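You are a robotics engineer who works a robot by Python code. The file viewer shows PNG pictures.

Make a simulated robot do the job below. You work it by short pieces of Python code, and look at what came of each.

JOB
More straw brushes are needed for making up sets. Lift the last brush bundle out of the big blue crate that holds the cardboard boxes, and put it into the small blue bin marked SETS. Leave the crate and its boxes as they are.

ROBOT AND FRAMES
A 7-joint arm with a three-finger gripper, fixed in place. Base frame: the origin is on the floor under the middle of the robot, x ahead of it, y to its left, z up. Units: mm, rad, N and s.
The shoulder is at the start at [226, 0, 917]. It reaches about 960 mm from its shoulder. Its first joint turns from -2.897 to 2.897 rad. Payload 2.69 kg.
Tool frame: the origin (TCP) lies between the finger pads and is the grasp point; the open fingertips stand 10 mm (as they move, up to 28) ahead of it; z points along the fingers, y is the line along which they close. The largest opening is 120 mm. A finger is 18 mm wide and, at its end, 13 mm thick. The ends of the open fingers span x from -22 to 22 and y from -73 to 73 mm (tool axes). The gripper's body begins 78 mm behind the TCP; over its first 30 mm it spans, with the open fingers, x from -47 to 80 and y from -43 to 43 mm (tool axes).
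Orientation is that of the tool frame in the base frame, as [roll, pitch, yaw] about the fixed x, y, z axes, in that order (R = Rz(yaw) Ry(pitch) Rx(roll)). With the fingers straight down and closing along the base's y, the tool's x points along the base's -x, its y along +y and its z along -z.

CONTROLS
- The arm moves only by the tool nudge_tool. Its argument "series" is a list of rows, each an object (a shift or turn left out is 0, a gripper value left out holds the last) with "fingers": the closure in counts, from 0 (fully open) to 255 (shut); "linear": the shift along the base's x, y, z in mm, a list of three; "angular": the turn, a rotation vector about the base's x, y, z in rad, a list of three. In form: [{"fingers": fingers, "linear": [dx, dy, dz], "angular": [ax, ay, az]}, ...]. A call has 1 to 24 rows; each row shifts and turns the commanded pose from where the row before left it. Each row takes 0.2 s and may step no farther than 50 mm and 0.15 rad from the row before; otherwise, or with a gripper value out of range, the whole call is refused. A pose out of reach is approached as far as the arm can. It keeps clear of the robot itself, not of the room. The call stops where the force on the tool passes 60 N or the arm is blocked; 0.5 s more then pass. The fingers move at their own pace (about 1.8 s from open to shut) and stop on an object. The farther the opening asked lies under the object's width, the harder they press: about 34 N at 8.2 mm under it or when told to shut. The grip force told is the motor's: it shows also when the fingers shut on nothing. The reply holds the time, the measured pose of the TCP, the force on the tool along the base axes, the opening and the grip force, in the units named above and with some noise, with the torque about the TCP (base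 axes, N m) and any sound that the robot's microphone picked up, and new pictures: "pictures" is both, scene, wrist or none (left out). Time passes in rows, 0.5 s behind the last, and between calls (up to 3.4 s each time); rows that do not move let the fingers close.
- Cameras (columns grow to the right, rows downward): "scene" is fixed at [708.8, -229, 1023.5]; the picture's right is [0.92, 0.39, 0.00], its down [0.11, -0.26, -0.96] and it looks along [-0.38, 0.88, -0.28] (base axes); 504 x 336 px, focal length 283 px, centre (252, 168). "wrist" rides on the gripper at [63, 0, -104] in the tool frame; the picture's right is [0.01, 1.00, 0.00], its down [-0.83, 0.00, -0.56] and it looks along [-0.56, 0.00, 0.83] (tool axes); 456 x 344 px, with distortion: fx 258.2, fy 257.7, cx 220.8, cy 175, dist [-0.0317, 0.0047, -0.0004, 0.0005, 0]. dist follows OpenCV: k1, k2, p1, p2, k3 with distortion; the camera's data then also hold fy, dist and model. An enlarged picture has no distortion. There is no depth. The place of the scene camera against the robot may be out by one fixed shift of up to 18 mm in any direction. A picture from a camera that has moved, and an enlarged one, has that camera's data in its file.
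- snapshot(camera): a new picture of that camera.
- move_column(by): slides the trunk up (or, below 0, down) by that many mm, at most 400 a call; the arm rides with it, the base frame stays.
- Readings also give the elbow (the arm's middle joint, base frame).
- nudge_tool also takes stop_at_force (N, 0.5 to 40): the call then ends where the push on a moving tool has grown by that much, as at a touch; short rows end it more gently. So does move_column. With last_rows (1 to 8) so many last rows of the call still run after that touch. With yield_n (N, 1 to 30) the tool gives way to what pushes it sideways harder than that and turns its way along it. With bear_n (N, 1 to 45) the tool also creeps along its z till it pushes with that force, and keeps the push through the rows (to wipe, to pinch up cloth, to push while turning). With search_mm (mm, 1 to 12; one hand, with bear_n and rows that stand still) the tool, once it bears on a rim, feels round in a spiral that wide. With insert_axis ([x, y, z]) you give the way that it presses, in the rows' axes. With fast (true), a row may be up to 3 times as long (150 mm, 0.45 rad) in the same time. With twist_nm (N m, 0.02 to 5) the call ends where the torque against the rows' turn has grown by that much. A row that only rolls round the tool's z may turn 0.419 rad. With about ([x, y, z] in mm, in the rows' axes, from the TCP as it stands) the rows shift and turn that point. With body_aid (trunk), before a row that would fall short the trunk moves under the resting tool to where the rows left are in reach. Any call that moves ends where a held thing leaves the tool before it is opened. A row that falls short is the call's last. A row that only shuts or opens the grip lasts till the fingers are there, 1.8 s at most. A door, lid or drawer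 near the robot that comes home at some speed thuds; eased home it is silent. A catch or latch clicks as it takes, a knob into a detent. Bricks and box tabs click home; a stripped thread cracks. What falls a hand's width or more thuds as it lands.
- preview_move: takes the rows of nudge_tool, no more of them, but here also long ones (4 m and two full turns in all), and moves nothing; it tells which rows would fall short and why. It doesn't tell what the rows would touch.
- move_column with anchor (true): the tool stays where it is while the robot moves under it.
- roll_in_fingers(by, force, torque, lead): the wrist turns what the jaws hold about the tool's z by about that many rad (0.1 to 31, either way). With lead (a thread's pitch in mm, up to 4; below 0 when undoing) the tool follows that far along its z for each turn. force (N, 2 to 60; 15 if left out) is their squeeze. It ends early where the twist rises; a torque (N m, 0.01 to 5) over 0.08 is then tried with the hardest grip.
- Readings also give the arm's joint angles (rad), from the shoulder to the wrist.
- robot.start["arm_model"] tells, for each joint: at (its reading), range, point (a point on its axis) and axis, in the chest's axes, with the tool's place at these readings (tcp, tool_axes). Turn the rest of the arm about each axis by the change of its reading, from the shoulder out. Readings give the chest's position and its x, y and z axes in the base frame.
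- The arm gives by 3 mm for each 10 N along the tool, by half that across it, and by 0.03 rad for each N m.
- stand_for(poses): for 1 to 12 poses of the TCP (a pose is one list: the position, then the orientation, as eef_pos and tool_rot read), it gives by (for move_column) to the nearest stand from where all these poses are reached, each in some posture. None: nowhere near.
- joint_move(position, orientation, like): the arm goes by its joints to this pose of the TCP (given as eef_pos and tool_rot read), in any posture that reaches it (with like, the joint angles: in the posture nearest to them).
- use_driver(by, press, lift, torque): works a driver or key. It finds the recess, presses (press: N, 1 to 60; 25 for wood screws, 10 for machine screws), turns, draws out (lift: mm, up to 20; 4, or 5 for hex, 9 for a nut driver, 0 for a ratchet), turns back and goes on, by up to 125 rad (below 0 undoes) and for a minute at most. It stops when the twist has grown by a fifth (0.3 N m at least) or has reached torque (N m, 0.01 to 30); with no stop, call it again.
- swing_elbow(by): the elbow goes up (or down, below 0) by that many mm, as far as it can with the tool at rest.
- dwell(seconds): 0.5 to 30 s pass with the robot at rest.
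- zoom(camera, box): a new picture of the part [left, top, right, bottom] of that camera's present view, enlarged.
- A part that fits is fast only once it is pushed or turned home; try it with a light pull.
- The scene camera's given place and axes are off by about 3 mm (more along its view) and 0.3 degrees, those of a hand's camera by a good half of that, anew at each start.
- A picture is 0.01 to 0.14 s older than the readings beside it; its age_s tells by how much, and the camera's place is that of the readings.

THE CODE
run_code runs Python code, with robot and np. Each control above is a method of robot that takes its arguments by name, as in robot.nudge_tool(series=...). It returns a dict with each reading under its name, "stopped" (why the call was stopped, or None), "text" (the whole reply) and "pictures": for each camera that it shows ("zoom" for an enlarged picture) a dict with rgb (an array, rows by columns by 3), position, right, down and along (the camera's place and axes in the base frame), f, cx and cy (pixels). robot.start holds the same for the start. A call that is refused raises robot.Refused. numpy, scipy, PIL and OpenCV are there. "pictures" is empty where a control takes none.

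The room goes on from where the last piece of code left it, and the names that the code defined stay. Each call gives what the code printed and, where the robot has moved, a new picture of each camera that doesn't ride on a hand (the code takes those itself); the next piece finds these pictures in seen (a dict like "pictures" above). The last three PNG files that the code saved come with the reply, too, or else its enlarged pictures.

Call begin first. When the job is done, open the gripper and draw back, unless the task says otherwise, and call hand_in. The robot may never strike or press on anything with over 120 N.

Request:
begin()

```text
The code runs in /workdir/runs/start0.
clock: 0.0
eef_pos: [181.6, 381.1, 1072.4]
tool_rot: [3.137, -0.002, -3.141]
wrist_force: [-0.2, -0.4, -0.4]
torque: [0.0, -0.02, 0.01]
width: 119.8
grip_force: 0.0
joint angles: [-0.639, 2.161, -0.984, 1.625, 2.267, -2.011, 2.608]
elbow: [442.6, 196.3, 1135.1]
trunk travel left (down, up): [-494.0, 120.0]
chest position: [124.9, 0.1, 916.8]
chest axes: [[1.0, 0.0004, 0.0], [-0.0004, 1.0, 0.0], [0.0, 0.0, 1.0]]
at 0 s; pictures: scene
```

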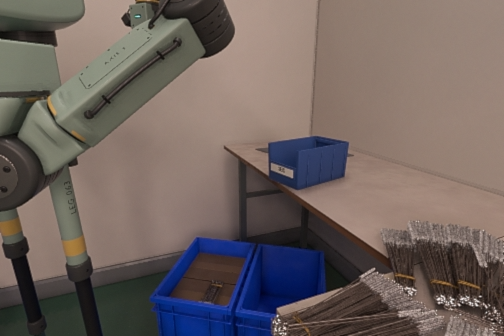

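```python
import json
from PIL import Image
print({k:(v if k!='pictures' else list(v.keys())) for k,v in robot.start.items() if k!='text'})
def save(p,name,scale=1):
    im=Image.fromarray(np.asarray(p['rgb']).astype(np.uint8))
    if scale!=1: im=im.resize((int(im.width*scale),int(im.height*scale)),Image.LANCZOS)
    im.save(name)
def cam(p): return {k:v for k,v in p.items() if k!='rgb'}
r=robot.snapshot(camera='wrist'); p=r['pictures']['wrist']; print(cam(p)); save(p,'w.png',2)
r=robot.zoom(camera='scene',box=[140,216,340,336]); p=r['pictures']['zoom']; print(cam(p), p['rgb'].shape); save(p,'z1.png')
r=robot.zoom(camera='scene',box=[240,115,370,200]); p=r['pictures']['zoom']; print(cam(p)); save(p,'z2.png')
```

```text
{'stopped': None, 'clock': 0.0, 'eef_pos': [181.6, 381.1, 1072.4], 'tool_rot': [3.137, -0.002, -3.141], 'wrist_force': [-0.2, -0.4, -0.4], 'torque': [0.0, -0.02, 0.01], 'width': 119.8, 'grip_force': 0.0, 'joint angles': [-0.639, 2.161, -0.984, 1.625, 2.267, -2.011, 2.608], 'elbow': [442.6, 196.3, 1135.1], 'trunk travel left (down, up)': [-494.0, 120.0], 'chest position': [124.9, 0.1, 916.8], 'chest axes': [[1.0, 0.0004, 0.0], [-0.0004, 1.0, 0.0], [0.0, 0.0, 1.0]], 'pictures': ['scene', 'wrist'], 'arm_model': {'at': [-0.63827, 2.16002, -0.98489, 1.62403, 2.26648, -2.0101, 2.6077], 'range': [[-2.86234, 2.86234], [-1.15192, 2.16421], [-2.56563, 2.56563], [0.03491, 2.56563], [-2.86234, 2.86234], [-2.00713, 2.00713], [-3.00197, 3.00197]], 'point': [[100.0, 0.0, 100.0], [100.0, 0.0, 0.0], [172.1, 53.5, 60.0], [314.2, 195.5, 216.3], [246.7, 266.7, 286.2], [56.3, 379.1, 391.3], [56.1, 379.3, 321.3]], 'axis': [[0.0, 0.0, -1.0], [0.5957, -0.8032, 0.0], [0.6677, 0.4953, 0.5557], [-0.0425, -0.72, 0.6927], [-0.7777, 0.4591, 0.4295], [0.5087, 0.861, 0.0009], [-0.0036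, 0.0031, -1.0]], 'slides': [False, False, False, False, False, False, False], 'tcp': [55.5, 379.8, 155.9], 'tool_axes': [[-1.0, -0.0002, 0.0036], [-0.0002, 1.0, 0.0031], [-0.0036, 0.0031, -1.0]]}}
{'position': array([ 118.1,  381. , 1176.9]), 'right': array([-0.0054,  1.    ,  0.0023]), 'down': array([0.8337, 0.0033, 0.5523]), 'along': array([ 0.5523,  0.005 , -0.8337]), 'f': 258.2, 'cx': 220.8, 'cy': 175.0, 'fy': 257.7, 'dist': array([-0.0317,  0.0047, -0.0004,  0.0005,  0.    ]), 'model': 'radial', 'age_s': 0.054}
{'position': array([ 708.8, -229. , 1023.5]), 'right': array([0.9189, 0.3945, 0.    ]), 'down': array([ 0.1116, -0.2599, -0.9592]), 'along': array([-0.3784,  0.8814, -0.2828]), 'f': 712.2, 'cx': 282.2, 'cy': -87.4, 'age_s': 0.036} (336, 504, 3)
{'position': array([ 708.8, -229. , 1023.5]), 'right': array([0.9189, 0.3945, 0.    ]), 'down': array([ 0.1116, -0.2599, -0.9592]), 'along': array([-0.3784,  0.8814, -0.2828]), 'f': 1095.7, 'cx': 46.5, 'cy': 208.7, 'age_s': 0.036}
at 0 s; pictures: w.png, z1.png, z2.png
```

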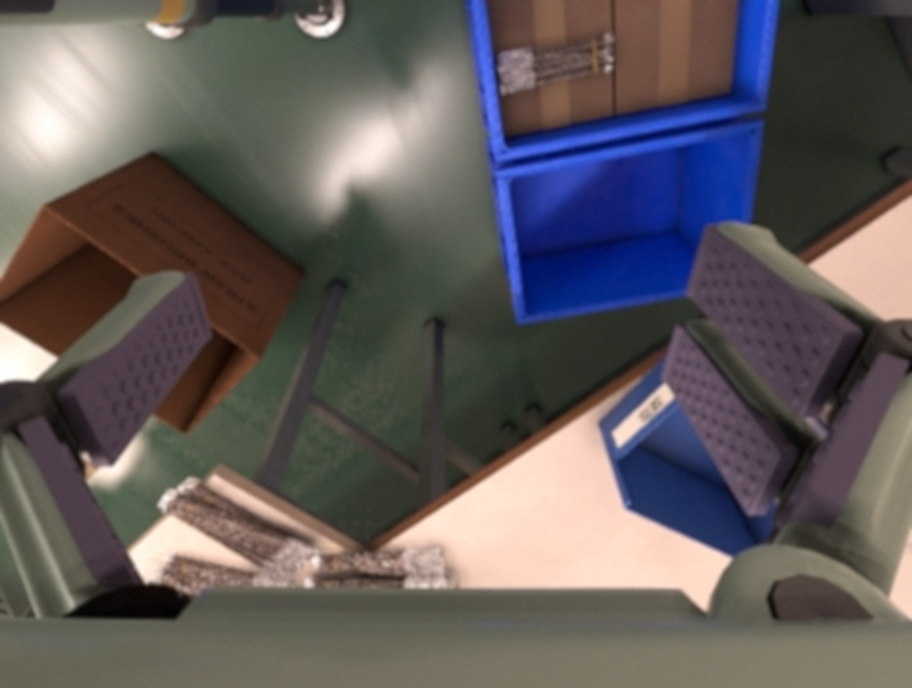

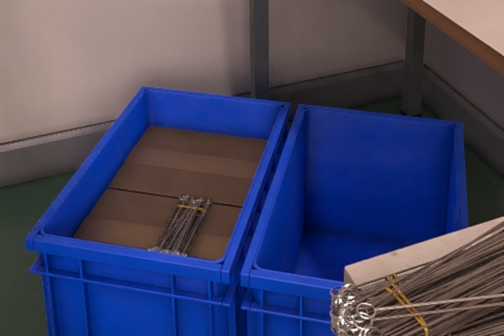

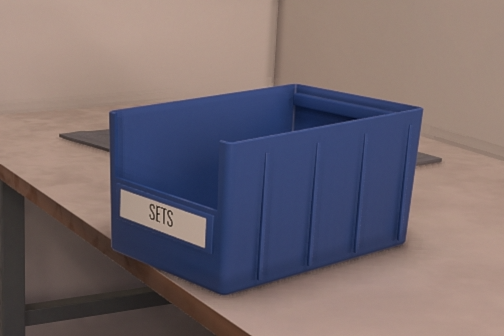

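```python
import cv2
from scipy.spatial.transform import Rotation as Rot
np.set_printoptions(precision=3,suppress=True)
def ray(p,u,v):
    if 'dist' in p and p.get('dist') is not None:
        K=np.array([[p['f'],0,p['cx']],[0,p.get('fy',p['f']),p['cy']],[0,0,1]])
        x,y=cv2.undistortPoints(np.array([[[u,v]]],float),K,np.array(p['dist'],float))[0,0]
    else:
        x=(u-p['cx'])/p['f']; y=(v-p['cy'])/p.get('fy',p['f'])
    d=np.array(p['along'])+x*np.array(p['right'])+y*np.array(p['down'])
    return np.array(p['position'],float), d/np.linalg.norm(d)
def proj(p,P):
    d=np.array(P,float)-p['position']; c=np.array([d@p['right'],d@p['down'],d@p['along']])
    K=np.array([[p['f'],0,p['cx']],[0,p.get('fy',p['f']),p['cy']],[0,0,1]])
    dist=np.array(p['dist'],float) if p.get('dist') is not None else np.zeros(5)
    return cv2.projectPoints(c.reshape(1,3),np.zeros(3),np.zeros(3),K,dist)[0].ravel()
def tri(*rays):
    A=np.zeros((3,3));b=np.zeros(3)
    for o,d in rays:
        M=np.eye(3)-np.outer(d,d);A+=M;b+=M@o
    P=np.linalg.solve(A,b)
    return P,[round(float(np.linalg.norm(np.cross(P-o,d))),1) for o,d in rays]
def onz(r,z):
    o,d=r; return o+d*(z-o[2])/d[2]
W0=robot.snapshot(camera='wrist')['pictures']['wrist']
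Z1=robot.zoom(camera='scene',box=[140,216,340,336])['pictures']['zoom']
Z2=robot.zoom(camera='scene',box=[240,115,370,200])['pictures']['zoom']
print('bundle far end',tri(ray(W0,612/2,52/2),ray(Z1,196,200)))
print('band',tri(ray(W0,597/2,55/2),ray(Z1,191,208)))
print('crate1 near right corner',tri(ray(W0,492/2,162/2),ray(Z1,232,272)))
print('crate1 far right corner',tri(ray(W0,768/2,108/2),ray(Z1,291,103)))
print('crate2 far right corner',tri(ray(W0,762/2,122/2),ray(Z1,298,104)))
print('bin front right top',tri(ray(W0,600/2,424/2),ray(Z2,222,290)))
ZW=robot.zoom(camera='wrist',box=[220,0,400,120])['pictures']['zoom']; save(ZW,'zw.png'); print(cam(ZW))
Z3=robot.zoom(camera='scene',box=[180,265,255,315])['pictures']['zoom']; save(Z3,'z3.png')
ZW2=robot.zoom(camera='wrist',box=[280,160,420,290])['pictures']['zoom']; save(ZW2,'zw2.png')
```

```text
bundle far end (array([168.47 , 661.749, 207.005]), [2.7, 2.7])
band (array([173.089, 636.877, 210.569]), [2.6, 2.6])
crate1 near right corner (array([332.764, 470.12 , 279.979]), [1.6, 1.6])
crate1 far right corner (array([240.325, 912.057, 272.465]), [2.8, 2.8])
crate2 far right corner (array([259.554, 903.685, 280.362]), [4.0, 4.0])
bin front right top (array([519.218, 567.828, 721.645]), [3.5, 3.5])
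{'position': array([ 118.1,  381. , 1176.9]), 'right': array([-0.005,  1.   ,  0.002]), 'down': array([0.834, 0.003, 0.552]), 'along': array([ 0.552,  0.005, -0.834]), 'f': 637.6, 'cx': 2.1, 'cy': 459.8, 'age_s': 0.054}
at 0 s; pictures: zw.png, z3.png, zw2.png
```

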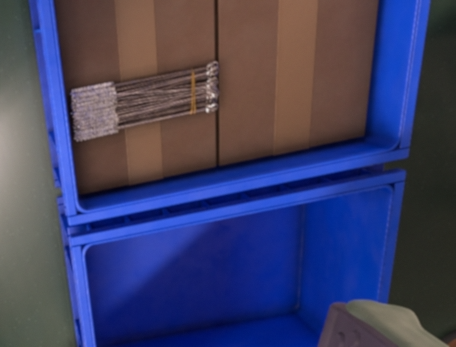

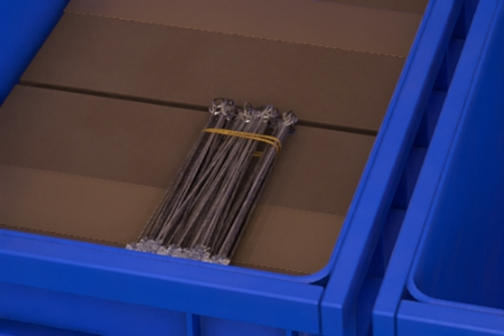

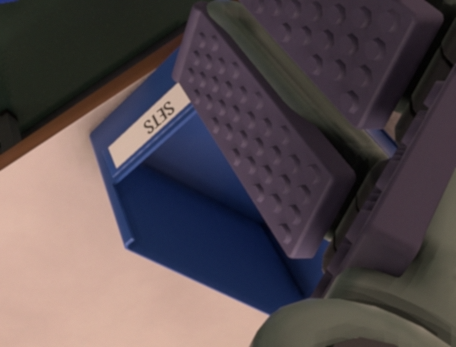

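```python
S0=robot.snapshot(camera='scene')['pictures']['scene']
for uv in [(375,545),(668,348),(912,185),(220,465)]: print('table',onz(ray(W0,uv[0]/2,uv[1]/2),720))
for uv in [(224,147),(300,205),(388,262)]: print('table S',onz(ray(S0,*uv),720))
for uv in [(72,88),(76,141),(216,62),(219,112),(118,83),(120,132)]: print('bundle',onz(ray(ZW,*uv),205))
for uv in [(25,240),(143,87),(291,103),(232,272)]: print('crate',onz(ray(Z1,*uv),278))
print('bin corner top',tri(ray(ZW2,130,245),ray(Z2,222,142)))
print('bin corner bottom',tri(ray(ZW2,92,135),ray(Z2,222,292)))
print(robot.stand_for(poses=[[190,570,200,np.pi,0,np.pi],[190,570,400,np.pi,0,np.pi]]))
```

```text
table [755.418 290.551 720.   ]
table [417.336 624.967 720.   ]
table [241.601 804.197 720.   ]
table [595.443 106.439 720.   ]
table S [  23.323 1007.295  720.   ]
table S [554.434 450.539 720.   ]
table S [759.7   267.611 720.   ]
bundle [173.24  475.797 205.   ]
bundle [236.194 485.456 205.   ]
bundle [143.143 660.325 205.   ]
bundle [200.101 675.248 205.   ]
bundle [167.237 535.899 205.   ]
bundle [224.826 544.734 205.   ]
crate [ 30.051 409.075 278.   ]
crate [-55.403 837.588 278.   ]
crate [242.6   900.231 278.   ]
crate [332.715 473.331 278.   ]
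bin corner top (array([515.542, 563.036, 842.89 ]), [5.1, 5.1])
bin corner bottom (array([519.215, 567.916, 719.867]), [3.4, 3.4])
{'stopped': None, 'text': 'by: -400.0', 'by': -400.0, 'pictures': {}}
at 0 s; pictures: scene
```

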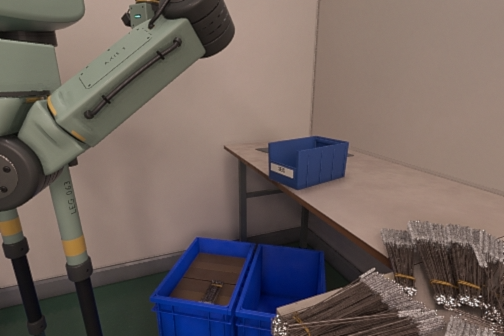

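```python
AM=robot.start['arm_model']
def fk(q,chest=np.array([124.9,0.1,916.8])):
    T=np.eye(4); pts=[]
    for i in range(7):
        a=np.array(AM['axis'][i]);a/=np.linalg.norm(a);p=np.array(AM['point'][i])
        pts.append((T@np.r_[p,1])[:3]+chest)
        R=Rot.from_rotvec(a*(q[i]-AM['at'][i])).as_matrix()
        M=np.eye(4);M[:3,:3]=R;M[:3,3]=p-R@p
        T=T@M
    tcp=(T@np.r_[AM['tcp'],1])[:3]+chest
    Rt=T[:3,:3]@np.array(AM['tool_axes']).T
    return np.array(pts),tcp,Rt
last=dict(robot.start)
def Rdown(yaw_deg):  # yaw = direction of tool x in base
    return Rot.from_euler('xyz',[np.pi,0,np.radians(yaw_deg)])
def state():
    global last
    last=robot.dwell(seconds=0.5); return last
def rows_to(P,R=None,step=40,astep=0.12,fingers=None,frm=None):
    s=frm or last
    p0=np.array(s['eef_pos']);R0=Rot.from_euler('xyz',s['tool_rot'])
    d=np.array(P,float)-p0
    w=(R*R0.inv()).as_rotvec() if R is not None else np.zeros(3)
    n=int(max(1,np.ceil(np.linalg.norm(d)/step),np.ceil(np.linalg.norm(w)/astep)))
    rows=[]
    for i in range(n):
        r={'linear':(d/n).tolist(),'angular':(w/n).tolist()}
        if fingers is not None: r['fingers']=fingers
        rows.append(r)
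    return rows
def show(r):
    print({k:r.get(k) for k in ['stopped','eef_pos','tool_rot','wrist_force','torque','width','grip_force','joint angles','elbow','chest position']})
def go(P,R=None,**kw):
    global last
    rk={k:kw.pop(k) for k in ['step','astep','fingers'] if k in kw}
    rows=rows_to(P,R,**rk)
    while rows:
        last=robot.nudge_tool(series=rows[:24],**kw); rows=rows[24:]
        if last['stopped']: break
    show(last); return last
print(robot.preview_move(series=rows_to([330,500,1050],Rdown(225)))['text'])
print(robot.preview_move(series=rows_to([195,575,200],Rdown(280)))['text'])
print(robot.preview_move(series=rows_to([195,575,200],Rdown(100)))['text'])
for y in (100,280): print(robot.stand_for(poses=[[190,570,200,np.pi,0,np.radians(y)]])['text'])
```

```text
every row is in reach
would fall short: row 23 (row 23: the arm is stretched; short by 29.0 mm and 0.052 rad; the last pose is in reach with the trunk moved by -150.0 mm; with body_aid the robot looks for a place from which the rows are in reach)
would fall short: row 10, 11, 12, 16, 17, 18, 19, 20, 21, 23 (row 10: joint 2, 7 at its end (1 is at the shoulder); short by 38.0 mm and 0.07 rad; the last pose is in reach with the trunk moved by -50.0 mm; with body_aid the robot looks for a place from which the rows are in reach)
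by: -100.0
by: -300.0
at 0 s; pictures: scene
```

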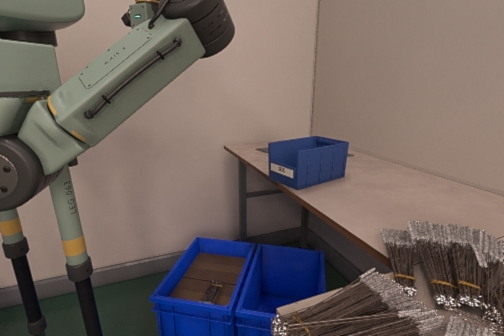

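```python
go([400,520,1050],Rdown(225),step=30)
W1=robot.snapshot(camera='wrist')['pictures']['wrist']; save(W1,'w.png',2); print(cam(W1))
```

```text
{'stopped': None, 'eef_pos': [401.9, 517.2, 1048.3], 'tool_rot': [-3.138, -0.011, -2.356], 'wrist_force': [0.6, 0.1, 0.1], 'torque': [0.04, 0.0, 0.03], 'width': 119.8, 'grip_force': 0.1, 'joint angles': [-0.623, 2.145, -1.368, 1.031, 2.011, -2.016, 1.028], 'elbow': [445.0, 202.5, 1117.3], 'chest position': [125.7, 0.2, 917.7]}
{'position': array([ 355.5,  474.7, 1153.6]), 'right': array([-0.712,  0.702, -0.005]), 'down': array([0.586, 0.598, 0.547]), 'along': array([ 0.387,  0.386, -0.837]), 'f': 258.2, 'cx': 220.8, 'cy': 175.0, 'fy': 257.7, 'dist': array([-0.032,  0.005, -0.   ,  0.001,  0.   ]), 'model': 'radial', 'age_s': 0.032}
at 2 s; pictures: scene, w.png
```

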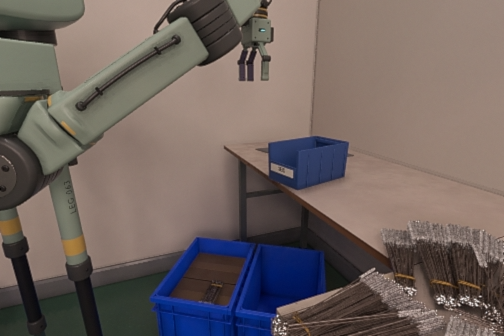

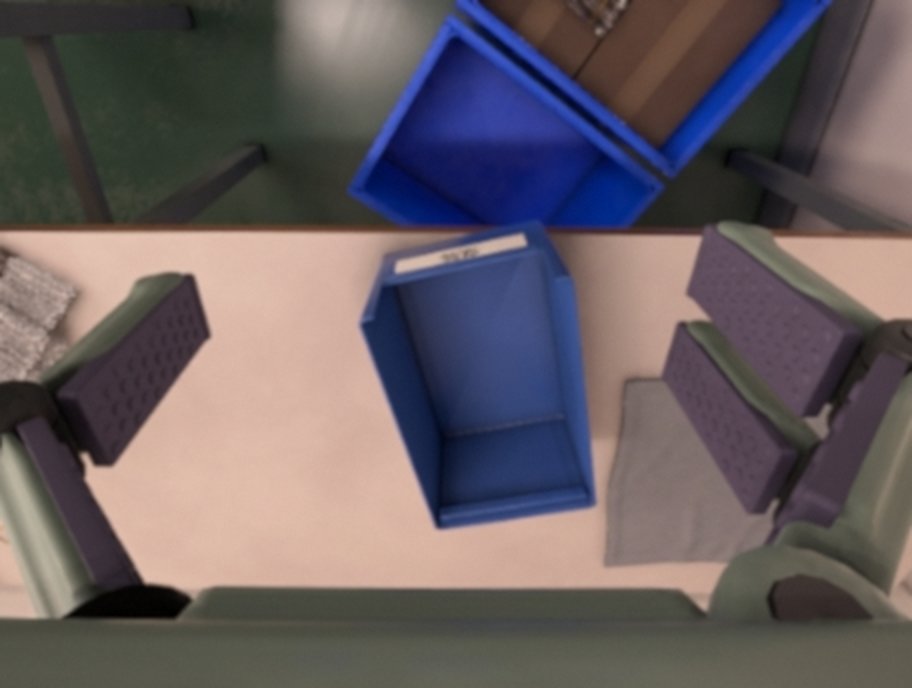

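```python
ZB=robot.zoom(camera='wrist',box=[130,100,350,270])['pictures']['zoom']; save(ZB,'zb.png',2); print(cam(ZB))
save(Z2,'z2.png',2)
```

```text
{'position': array([ 355.5,  474.7, 1153.6]), 'right': array([-0.712,  0.702, -0.005]), 'down': array([0.586, 0.598, 0.547]), 'along': array([ 0.387,  0.386, -0.837]), 'f': 519.8, 'cx': 188.6, 'cy': 152.7, 'age_s': 0.032}
at 2 s; pictures: zb.png, z2.png
```

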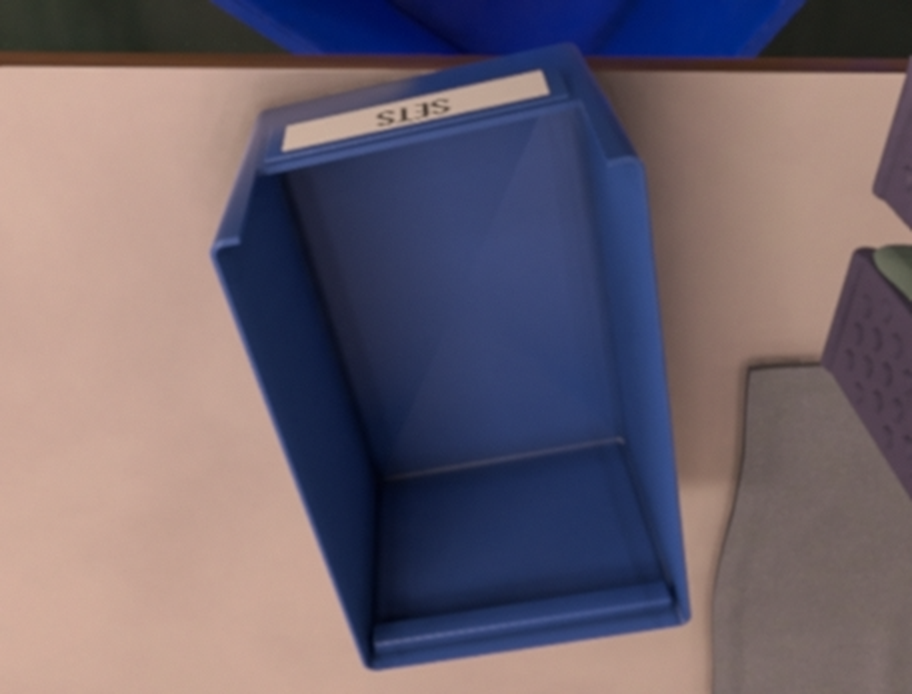

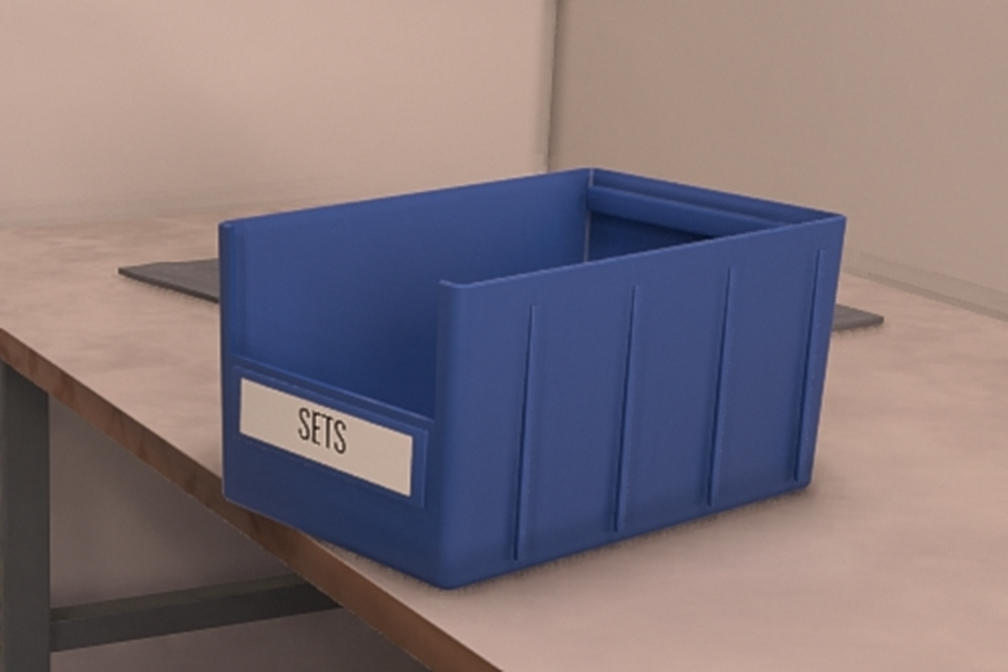

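```python
pairs={'FR top':((213,248),(456,287)),'FL top':((640,158),(220,223)),'BR top':((367,668),(846,215)),'BL top':((690,622),(590,168)),'FR bot':((261,110),(448,589)),'FL bot':((576,43),(224,498))}
for k,(a,b) in pairs.items():
    print(k,tri(ray(ZB,a[0]/2,a[1]/2),ray(Z2,b[0]/2,b[1]/2)))
print('wrist-wrist FR top',tri(ray(ZB,213/2,248/2),ray(ZW2,128,247)))
print('wrist-wrist FR bot',tri(ray(ZB,261/2,110/2),ray(ZW2,90,135)))
print('label corner',tri(ray(ZB,281/2,152/2),ray(ZW2,117,168)), tri(ray(ZB,281/2,152/2),ray(Z2,413/2,436/2)))
for k,(a,b) in pairs.items():
    print(k,onz(ray(ZB,a[0]/2,a[1]/2),845 if 'top' in k else 720))
for a in [(383,480),(623,440),(375,650),(668,603),(378,625),(664,582),(262,165),(575,100)]:
    print(a,[onz(ray(ZB,a[0]/2,a[1]/2),z) for z in (723,785,835)])
```

```text
FR top (array([520.686, 560.755, 840.254]), [3.4, 3.4])
FL top (array([396.795, 638.399, 839.117]), [1.4, 1.4])
BR top (array([641.247, 756.478, 841.496]), [2.4, 2.4])
BL top (array([516.392, 835.177, 840.581]), [2.5, 2.5])
FR bot (array([520.188, 565.114, 716.764]), [1.0, 1.0])
FL bot (array([400.386, 639.912, 715.403]), [1.5, 1.5])
wrist-wrist FR top (array([519.705, 561.622, 847.925]), [1.5, 1.5])
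wrist-wrist FR bot (array([516.689, 564.263, 727.723]), [1.0, 1.0])
label corner (array([503.49 , 569.939, 782.219]), [0.9, 0.9]) (array([503.633, 569.367, 776.785]), [2.3, 2.3])
FR top [521.804 560.996 845.   ]
FL top [397.259 636.079 845.   ]
BR top [641.129 755.337 845.   ]
BL top [516.768 832.607 845.   ]
FR bot [519.983 564.89  720.   ]
FL bot [401.224 638.892 720.   ]
(383, 480) [array([633.596, 758.093, 723.   ]), array([593.554, 717.288, 785.   ]), array([561.262, 684.382, 835.   ])]
(623, 440) [array([520.736, 827.937, 723.   ]), array([496.945, 777.076, 785.   ]), array([477.758, 736.059, 835.   ])]
(375, 650) [array([738.017, 857.361, 723.   ]), array([682.94 , 802.263, 785.   ]), array([638.524, 757.83 , 835.   ])]
(668, 603) [array([580.008, 950.582, 723.   ]), array([547.682, 882.062, 785.   ]), array([521.613, 826.804, 835.   ])]
(378, 625) [array([720.102, 841.886, 723.   ]), array([667.605, 789.017, 785.   ]), array([625.268, 746.38 , 835.   ])]
(664, 582) [array([570.784, 933.832, 723.   ]), array([539.786, 867.723, 785.   ]), array([514.788, 814.41 , 835.   ])]
(262, 165) [array([538.373, 582.388, 723.   ]), array([512.042, 566.883, 785.   ]), array([490.807, 554.378, 835.   ])]
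(575, 100) [array([417.281, 657.533, 723.   ]), array([408.385, 631.207, 785.   ]), array([401.212, 609.977, 835.   ])]
at 2 s; pictures: none, as the robot has not moved
```

```python
go([220,520,1000],Rdown(255),step=30)
go([200,520,850],Rdown(280),step=30)
W2=robot.snapshot(camera='wrist')['pictures']['wrist']; save(W2,'w.png',2); print(cam(W2))
```

```text
{'stopped': None, 'eef_pos': [218.4, 519.4, 1001.4], 'tool_rot': [3.14, 0.009, -1.834], 'wrist_force': [-0.3, -0.5, 0.3], 'torque': [-0.04, 0.03, 0.01], 'width': 119.8, 'grip_force': 0.0, 'joint angles': [-0.806, 2.084, -1.306, 1.335, 2.032, -1.908, 0.984], 'elbow': [411.2, 247.7, 1102.9], 'chest position': [125.6, 0.1, 915.7]}
{'stopped': None, 'eef_pos': [199.1, 519.4, 848.5], 'tool_rot': [3.141, 0.0, -1.397], 'wrist_force': [0.3, -0.4, 1.2], 'torque': [0.03, 0.02, 0.01], 'width': 119.8, 'grip_force': 0.1, 'joint angles': [-0.77, 1.862, -1.41, 1.625, 1.873, -1.709, 0.695], 'elbow': [448.8, 264.6, 1025.2], 'chest position': [125.7, -0.1, 915.4]}
{'position': array([208.3, 457.6, 952.9]), 'right': array([-0.984, -0.177, -0.001]), 'down': array([-0.148,  0.818,  0.556]), 'along': array([-0.097,  0.548, -0.831]), 'f': 258.2, 'cx': 220.8, 'cy': 175.0, 'fy': 257.7, 'dist': array([-0.032,  0.005, -0.   ,  0.001,  0.   ]), 'model': 'radial', 'age_s': 0.043}
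at 6 s; pictures: scene, w.png
```

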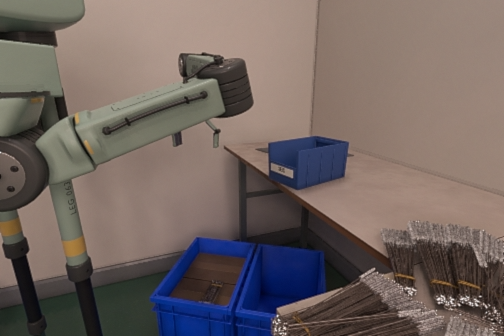

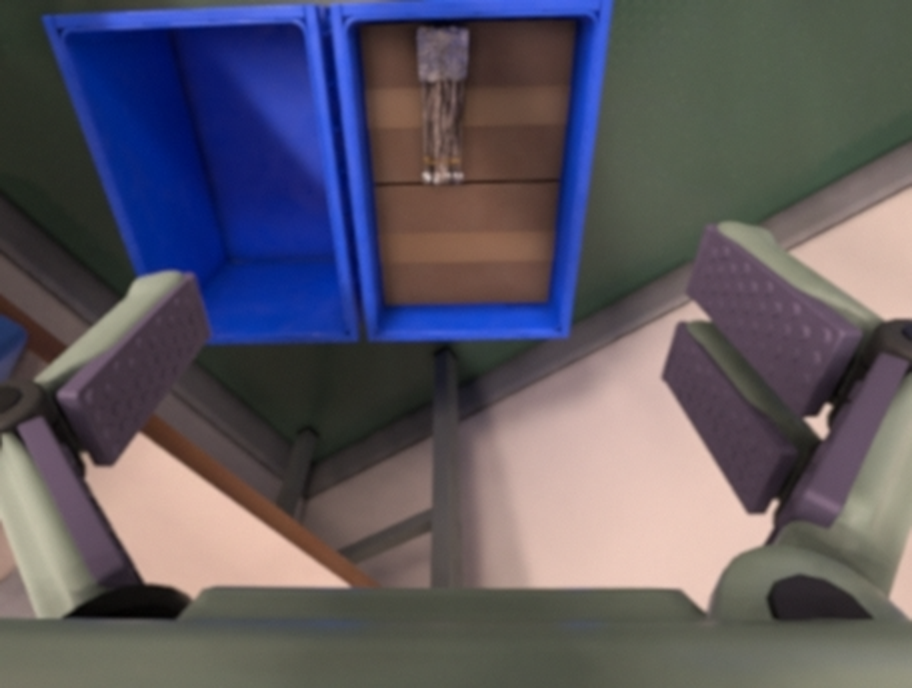

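```python
go([200,510,620],Rdown(280),step=30)
print(robot.preview_move(series=rows_to([195,575,195],Rdown(280)))['text'])
W3=robot.snapshot(camera='wrist')['pictures']['wrist']; save(W3,'w.png',2); print(cam(W3))
```

```text
{'stopped': None, 'eef_pos': [202.3, 509.9, 621.8], 'tool_rot': [3.141, -0.002, -1.397], 'wrist_force': [-0.2, 0.6, 0.1], 'torque': [0.01, 0.02, 0.02], 'width': 119.8, 'grip_force': 0.0, 'joint angles': [-0.745, 1.576, -1.728, 1.756, 1.548, -1.417, 0.757], 'elbow': [467.2, 266.7, 913.9], 'chest position': [126.5, 0.5, 918.0]}
would fall short: row 10, 11 (row 10: the arm is stretched; short by 3.0 mm and 0.0 rad; the last pose is in reach with the trunk moved by -150.0 mm; with body_aid the robot looks for a place from which the rows are in reach)
{'position': array([213.3, 449.5, 725.2]), 'right': array([-0.984, -0.178,  0.001]), 'down': array([-0.148,  0.818,  0.555]), 'along': array([-0.1  ,  0.546, -0.832]), 'f': 258.2, 'cx': 220.8, 'cy': 175.0, 'fy': 257.7, 'dist': array([-0.032,  0.005, -0.   ,  0.001,  0.   ]), 'model': 'radial', 'age_s': 0.053}
at 8 s; pictures: scene, w.png
```

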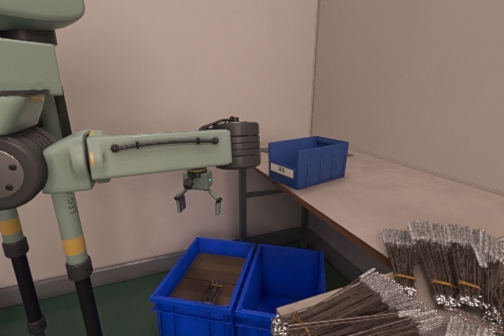

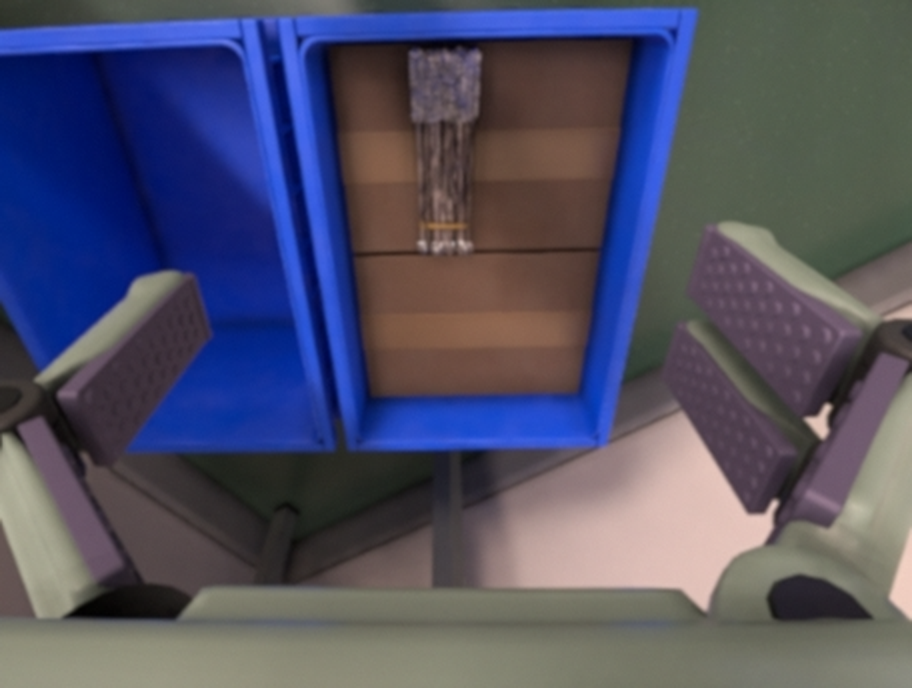

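```python
for uv in [(162,500),(185,480),(220,465),(130,550)]: print(onz(ray(W0,uv[0]/2,uv[1]/2),740))
Z4=robot.zoom(camera='wrist',box=[150,5,310,140])['pictures']['zoom']; save(Z4,'z4.png',2)
last=robot.move_column(by=-180); show(last)
W4=robot.snapshot(camera='wrist')['pictures']['wrist']; save(W4,'w.png',2); print(cam(W4))
```

```text
[638.818  28.395 740.   ]
[601.308  68.518 740.   ]
[574.548 118.457 740.   ]
[744.498 -49.106 740.   ]
{'stopped': None, 'eef_pos': [202.4, 510.2, 443.9], 'tool_rot': [3.141, 0.0, -1.397], 'wrist_force': [0.8, 0.0, -0.2], 'torque': [0.04, -0.02, 0.02], 'width': 119.8, 'grip_force': 0.1, 'joint angles': [-0.745, 1.587, -1.731, 1.756, 1.559, -1.41, 0.757], 'elbow': [468.5, 267.3, 738.8], 'chest position': [126.6, -0.5, 735.6]}
{'position': array([212.8, 449.2, 548.6]), 'right': array([-0.984, -0.179,  0.002]), 'down': array([-0.148,  0.818,  0.556]), 'along': array([-0.101,  0.547, -0.831]), 'f': 258.2, 'cx': 220.8, 'cy': 175.0, 'fy': 257.7, 'dist': array([-0.032,  0.005, -0.   ,  0.001,  0.   ]), 'model': 'radial', 'age_s': 0.037}
at 11 s; pictures: scene, z4.png, w.png
```

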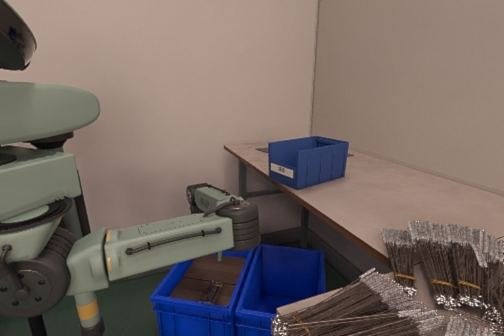

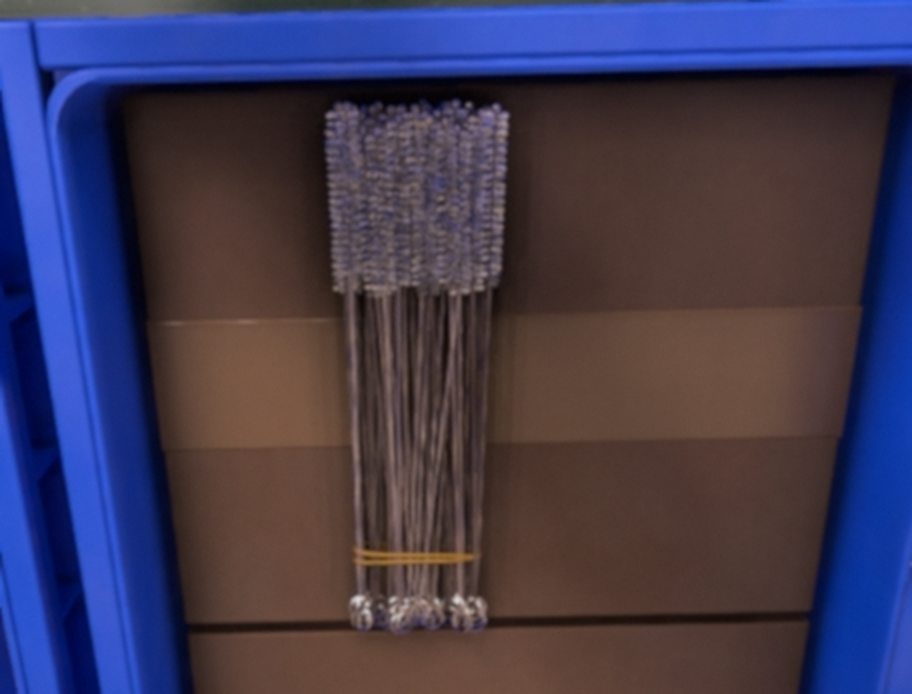

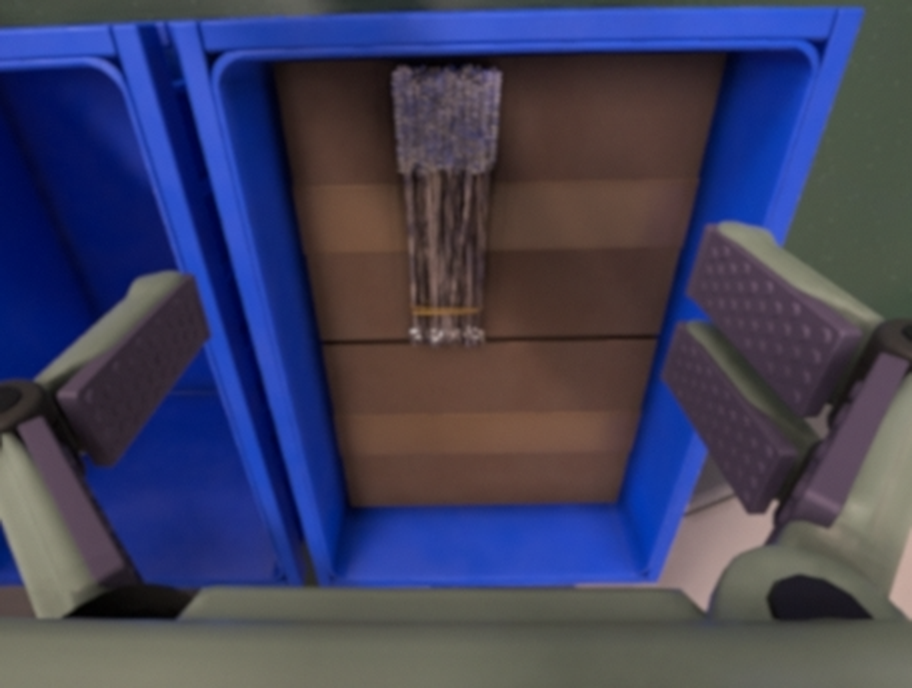

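```python
Z5=robot.zoom(camera='wrist',box=[110,10,340,185])['pictures']['zoom']; save(Z5,'z5.png',2)
go([110,530,380],Rdown(280),step=25)
state()
Z6=robot.zoom(camera='wrist',box=[30,0,290,196])['pictures']['zoom']; save(Z6,'z6.png',2)
print(cam(Z6))
```

```text
{'stopped': None, 'eef_pos': [109.5, 529.9, 380.2], 'tool_rot': [-3.14, -0.003, -1.397], 'wrist_force': [-1.5, 0.6, 0.6], 'torque': [-0.02, -0.03, 0.01], 'width': 119.8, 'grip_force': 0.0, 'joint angles': [-0.997, 1.487, -1.785, 1.587, 1.484, -1.361, 0.857], 'elbow': [394.0, 319.8, 692.4], 'chest position': [125.6, -0.2, 730.3]}
{'position': array([119.8, 468.9, 484.9]), 'right': array([-0.984, -0.177, -0.   ]), 'down': array([-0.147,  0.818,  0.555]), 'along': array([-0.098,  0.547, -0.832]), 'f': 441.4, 'cx': 336.0, 'cy': 309.2, 'age_s': 0.037}
at 13 s; pictures: scene, z5.png, z6.png
```

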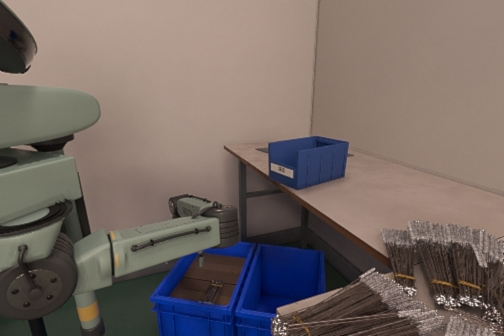

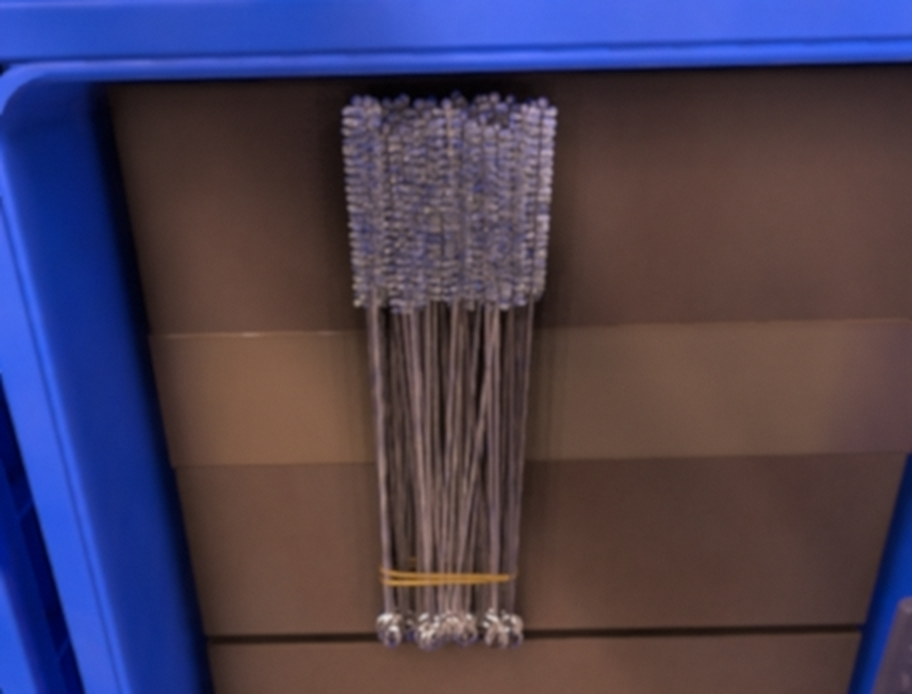

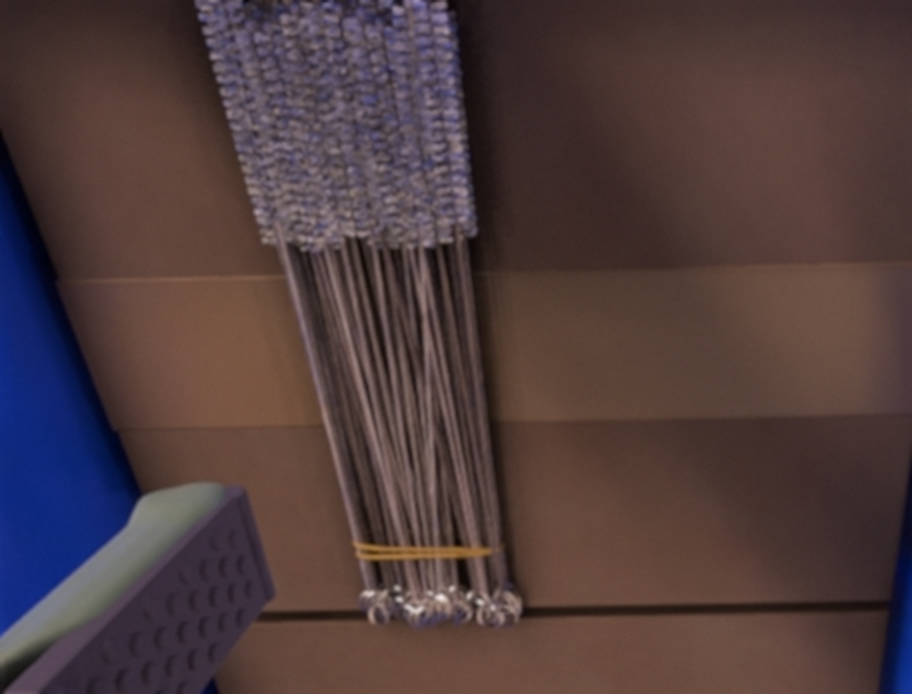

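```python
def t2(A,a,B,b): return tri(ray(A,a[0]/2,a[1]/2),ray(B,b[0]/2,b[1]/2))
print('tape L1',t2(Z5,(149,336),Z6,(56,281)))
print('tape L2',t2(Z5,(173,467),Z6,(114,431)))
print('gap R',t2(Z5,(863,628),Z6,(889,605)))
print('band L',t2(Z5,(383,572),Z6,(355,546)))
print('band R',t2(Z5,(511,577),Z6,(491,551)))
print('bristle L',t2(Z5,(355,303),Z6,(262,241)))
print('bristle R',t2(Z5,(543,296),Z6,(467,235)))
print('loop L',t2(Z5,(390,630),Z6,(378,608)))
print('loop R',t2(Z5,(510,630),Z6,(503,606)))
print('tape L1 (Z4)',t2(Z4,(148,322),Z6,(56,281)))
print('gap R (Z4)',t2(Z4,(810,617),Z6,(889,605)))
print('band L scene', tri(ray(Z5,383/2,572/2),ray(Z3,281,143)))
print('band R scene', tri(ray(Z5,511/2,577/2),ray(Z3,205,130)))
for z in (200,210):
  for a in [(343,100),(556,100),(355,303),(545,298),(370,400),(530,400),(377,645),(523,645)]: print(z,a,onz(ray(Z5,a[0]/2,a[1]/2),z))
```

```text
tape L1 (array([290.667, 563.664, 208.44 ]), [0.0, 0.0])
tape L2 (array([280.943, 609.518, 209.394]), [0.2, 0.2])
gap R (array([ 11.904, 625.764, 216.666]), [0.1, 0.1])
band L (array([200.349, 632.429, 220.739]), [0.1, 0.1])
band R (array([153.904, 623.296, 225.674]), [0.1, 0.1])
bristle L (array([223.576, 537.281, 221.966]), [0.3, 0.3])
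bristle R (array([166.307, 523.723, 227.988]), [0.9, 0.9])
loop L (array([193.716, 659.326, 217.243]), [0.0, 0.0])
loop R (array([148.677, 647.565, 222.149]), [0.4, 0.4])
tape L1 (Z4) (array([291.101, 564.153, 207.679]), [0.2, 0.2])
gap R (Z4) (array([  5.757, 633.651, 203.283]), [0.7, 0.7])
band L scene (array([199.955, 636.213, 213.347]), [0.2, 0.2])
band R scene (array([150.823, 628.75 , 213.428]), [1.3, 1.3])
200 (343, 100) [235.918 483.629 200.   ]
200 (556, 100) [172.007 472.01  200.   ]
200 (355, 303) [224.291 542.86  200.   ]
200 (545, 298) [161.423 529.776 200.   ]
200 (370, 400) [214.532 575.406 200.   ]
200 (530, 400) [158.32  565.211 200.   ]
200 (377, 645) [196.912 678.49  200.   ]
200 (523, 645) [137.302 667.709 200.   ]
210 (343, 100) [235.255 482.642 210.   ]
210 (556, 100) [173.177 471.355 210.   ]
210 (355, 303) [223.961 540.174 210.   ]
210 (545, 298) [162.897 527.465 210.   ]
210 (370, 400) [214.482 571.785 210.   ]
210 (530, 400) [159.883 561.883 210.   ]
210 (377, 645) [197.368 671.912 210.   ]
210 (523, 645) [139.468 661.44  210.   ]
at 13 s; pictures: none, as the robot has not moved
```

```python
go([186.5,570,330],Rdown(280.7),step=20,fingers=92)
last=robot.nudge_tool(series=[{'fingers':92}]*3); show(last)
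W5=robot.snapshot(camera='wrist')['pictures']['wrist']
def mark(p,pts,name,scale=2):
    im=cv2.resize(np.ascontiguousarray(p['rgb']).astype(np.uint8),None,fx=scale,fy=scale,interpolation=cv2.INTER_CUBIC)
    for P in pts:
        u,v=proj(p,P)*scale+(scale-1)/2
        cv2.drawMarker(im,(int(round(u)),int(round(v))),(255,0,0),cv2.MARKER_CROSS,10,1)
    Image.fromarray(im).save(name)
def tool2base(s,v): return np.array(s['eef_pos'])+Rot.from_euler('xyz',s['tool_rot']).apply(v)
w=last['width']/2
mark(W5,[[186.5,570,220],[204,477,215],[169,663,215]]+[tool2base(last,[x,y,21]) for x,y in [(9,-w),(-9,-w),(22,w),(-22,w)]],'w.png')
```

```text
{'stopped': None, 'eef_pos': [187.1, 571.7, 328.6], 'tool_rot': [3.141, -0.004, -1.38], 'wrist_force': [0.2, 0.5, -0.6], 'torque': [0.03, -0.02, 0.05], 'width': 76.8, 'grip_force': 0.0, 'joint angles': [-0.934, 1.412, -1.824, 1.391, 1.459, -1.297, 0.599], 'elbow': [410.2, 304.5, 665.9], 'chest position': [126.4, 0.1, 730.0]}
{'stopped': None, 'eef_pos': [187.4, 571.6, 328.7], 'tool_rot': [3.141, -0.002, -1.38], 'wrist_force': [-0.3, -0.2, 0.0], 'torque': [0.0, 0.0, -0.02], 'width': 76.8, 'grip_force': 0.0, 'joint angles': [-0.934, 1.414, -1.824, 1.393, 1.457, -1.297, 0.6], 'elbow': [407.2, 305.8, 668.3], 'chest position': [126.4, 0.1, 729.9]}
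at 15 s; pictures: scene, w.png
```

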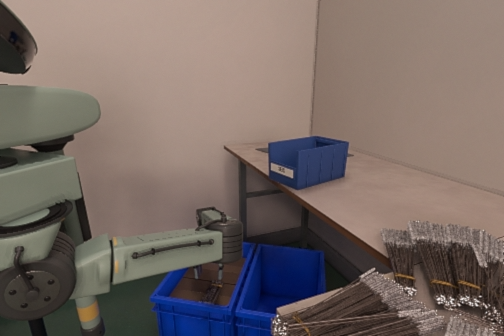

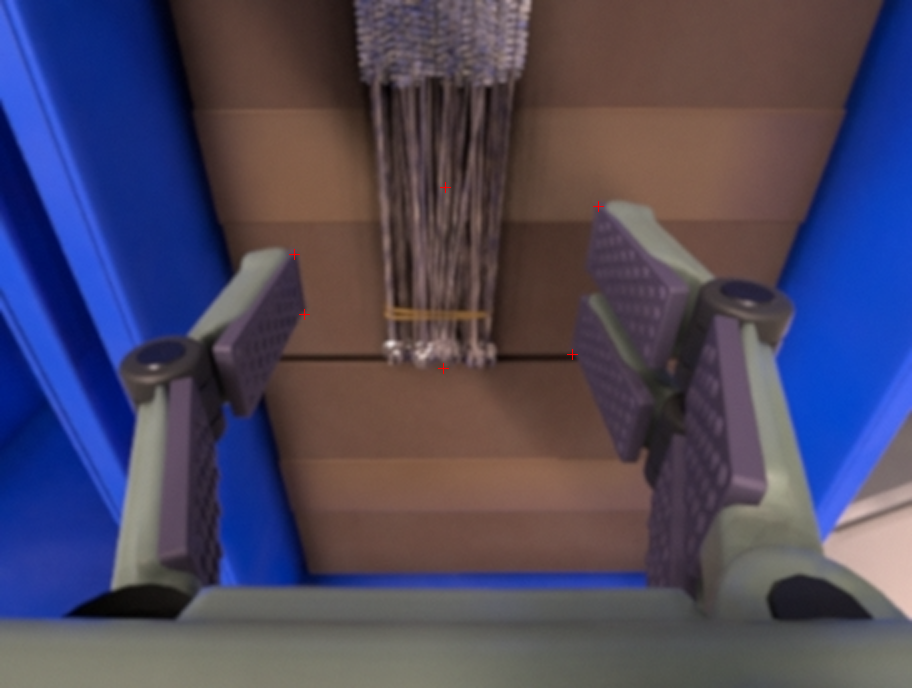

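```python
go([186.5,569,258],Rdown(280.7),step=15)
state(); show(last)
W6=robot.snapshot(camera='wrist')['pictures']['wrist']
mark(W6,[[186.5,570,220],[204,477,215],[169,663,215]],'w.png')
```

```text
{'stopped': None, 'eef_pos': [186.6, 567.3, 260.0], 'tool_rot': [3.138, 0.006, -1.39], 'wrist_force': [0.8, -0.8, -0.1], 'torque': [0.02, 0.01, 0.01], 'width': 76.8, 'grip_force': 0.1, 'joint angles': [-0.967, 1.321, -1.895, 1.307, 1.401, -1.194, 0.593], 'elbow': [393.9, 305.0, 632.4], 'chest position': [126.4, 0.1, 729.5]}
{'stopped': None, 'eef_pos': [186.5, 567.2, 260.0], 'tool_rot': [3.138, 0.006, -1.39], 'wrist_force': [0.1, 0.2, 0.2], 'torque': [-0.02, -0.01, -0.01], 'width': 76.8, 'grip_force': 0.1, 'joint angles': [-0.965, 1.321, -1.895, 1.307, 1.401, -1.194, 0.593], 'elbow': [393.9, 305.0, 632.4], 'chest position': [126.4, 0.1, 729.5]}
at 17 s; pictures: scene, w.png
```

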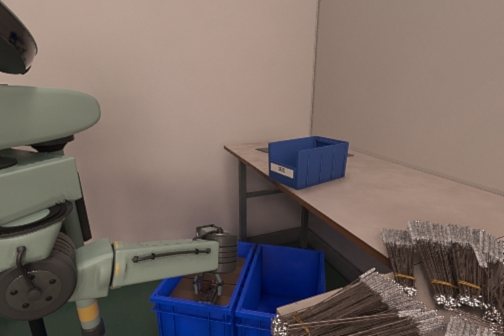

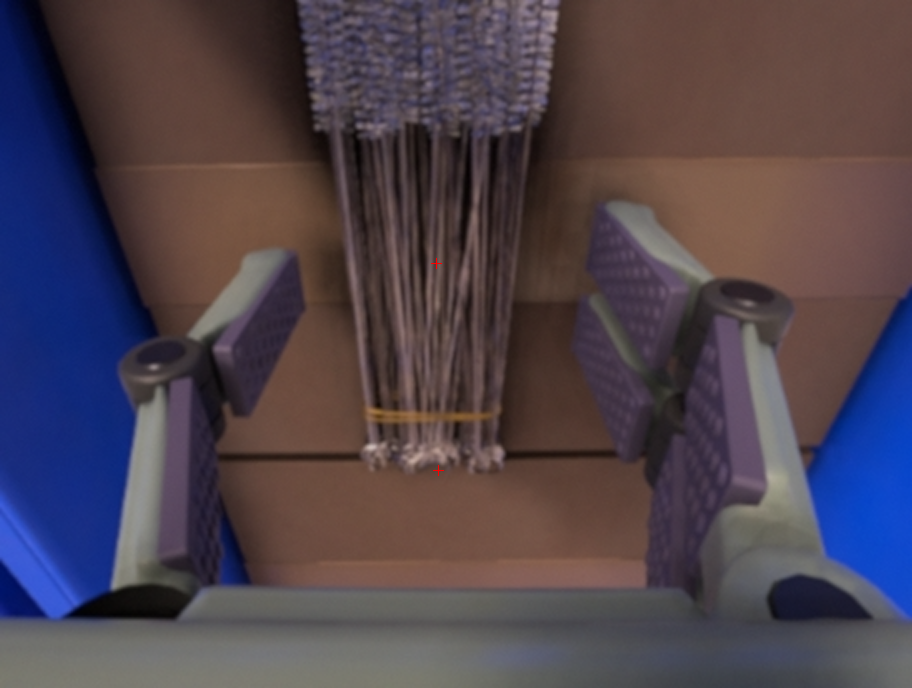

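```python
last=robot.nudge_tool(series=[{'linear':[1.5,2,-6]},{'linear':[0,0,-6]},{},{}]); show(last)
last=robot.nudge_tool(series=[{'linear':[0,0,-2]}]*18,stop_at_force=4); show(last); print(last['text'])
W7=robot.snapshot(camera='wrist')['pictures']['wrist']; save(W7,'w.png',2)
```

```text
{'stopped': None, 'eef_pos': [187.3, 568.7, 246.5], 'tool_rot': [3.14, 0.006, -1.39], 'wrist_force': [0.7, 0.8, -0.1], 'torque': [0.01, 0.0, 0.02], 'width': 76.8, 'grip_force': 0.0, 'joint angles': [-0.984, 1.29, -1.904, 1.257, 1.391, -1.171, 0.571], 'elbow': [387.1, 303.9, 625.6], 'chest position': [126.4, -0.6, 736.6]}
{'stopped': "stopped in row 11: the force on the tool changed by as much as was asked; the commanded pose now lies on the row's line, as far along as the tool got", 'eef_pos': [187.3, 568.8, 229.5], 'tool_rot': [3.14, 0.006, -1.39], 'wrist_force': [0.5, -0.4, 0.8], 'torque': [-0.02, -0.01, 0.0], 'width': 76.8, 'grip_force': 0.2, 'joint angles': [-0.998, 1.257, -1.906, 1.213, 1.372, -1.155, 0.555], 'elbow': [383.3, 301.4, 615.4], 'chest position': [126.4, -0.6, 736.6]}
clock: 20.6
eef_pos: [187.3, 568.8, 229.5]
tool_rot: [3.14, 0.006, -1.39]
wrist_force: [0.5, -0.4, 0.8]
torque: [-0.02, -0.01, 0.0]
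width: 76.8
grip_force: 0.2
joint angles: [-0.998, 1.257, -1.906, 1.213, 1.372, -1.155, 0.555]
elbow: [383.3, 301.4, 615.4]
joints allow a turn about the tool's z of: [2.443, -3.491]
trunk travel left (down, up): [-314.0, 299.0]
chest position: [126.4, -0.6, 736.6]
chest axes: [[1.0, 0.0, 0.0], [0.0, 1.0, 0.0001], [0.0, -0.0001, 1.0]]
stopped in row 11: the force on the tool changed by as much as was asked; the commanded pose now lies on the row's line, as far along as the tool got
at 21 s; pictures: scene, w.png
```

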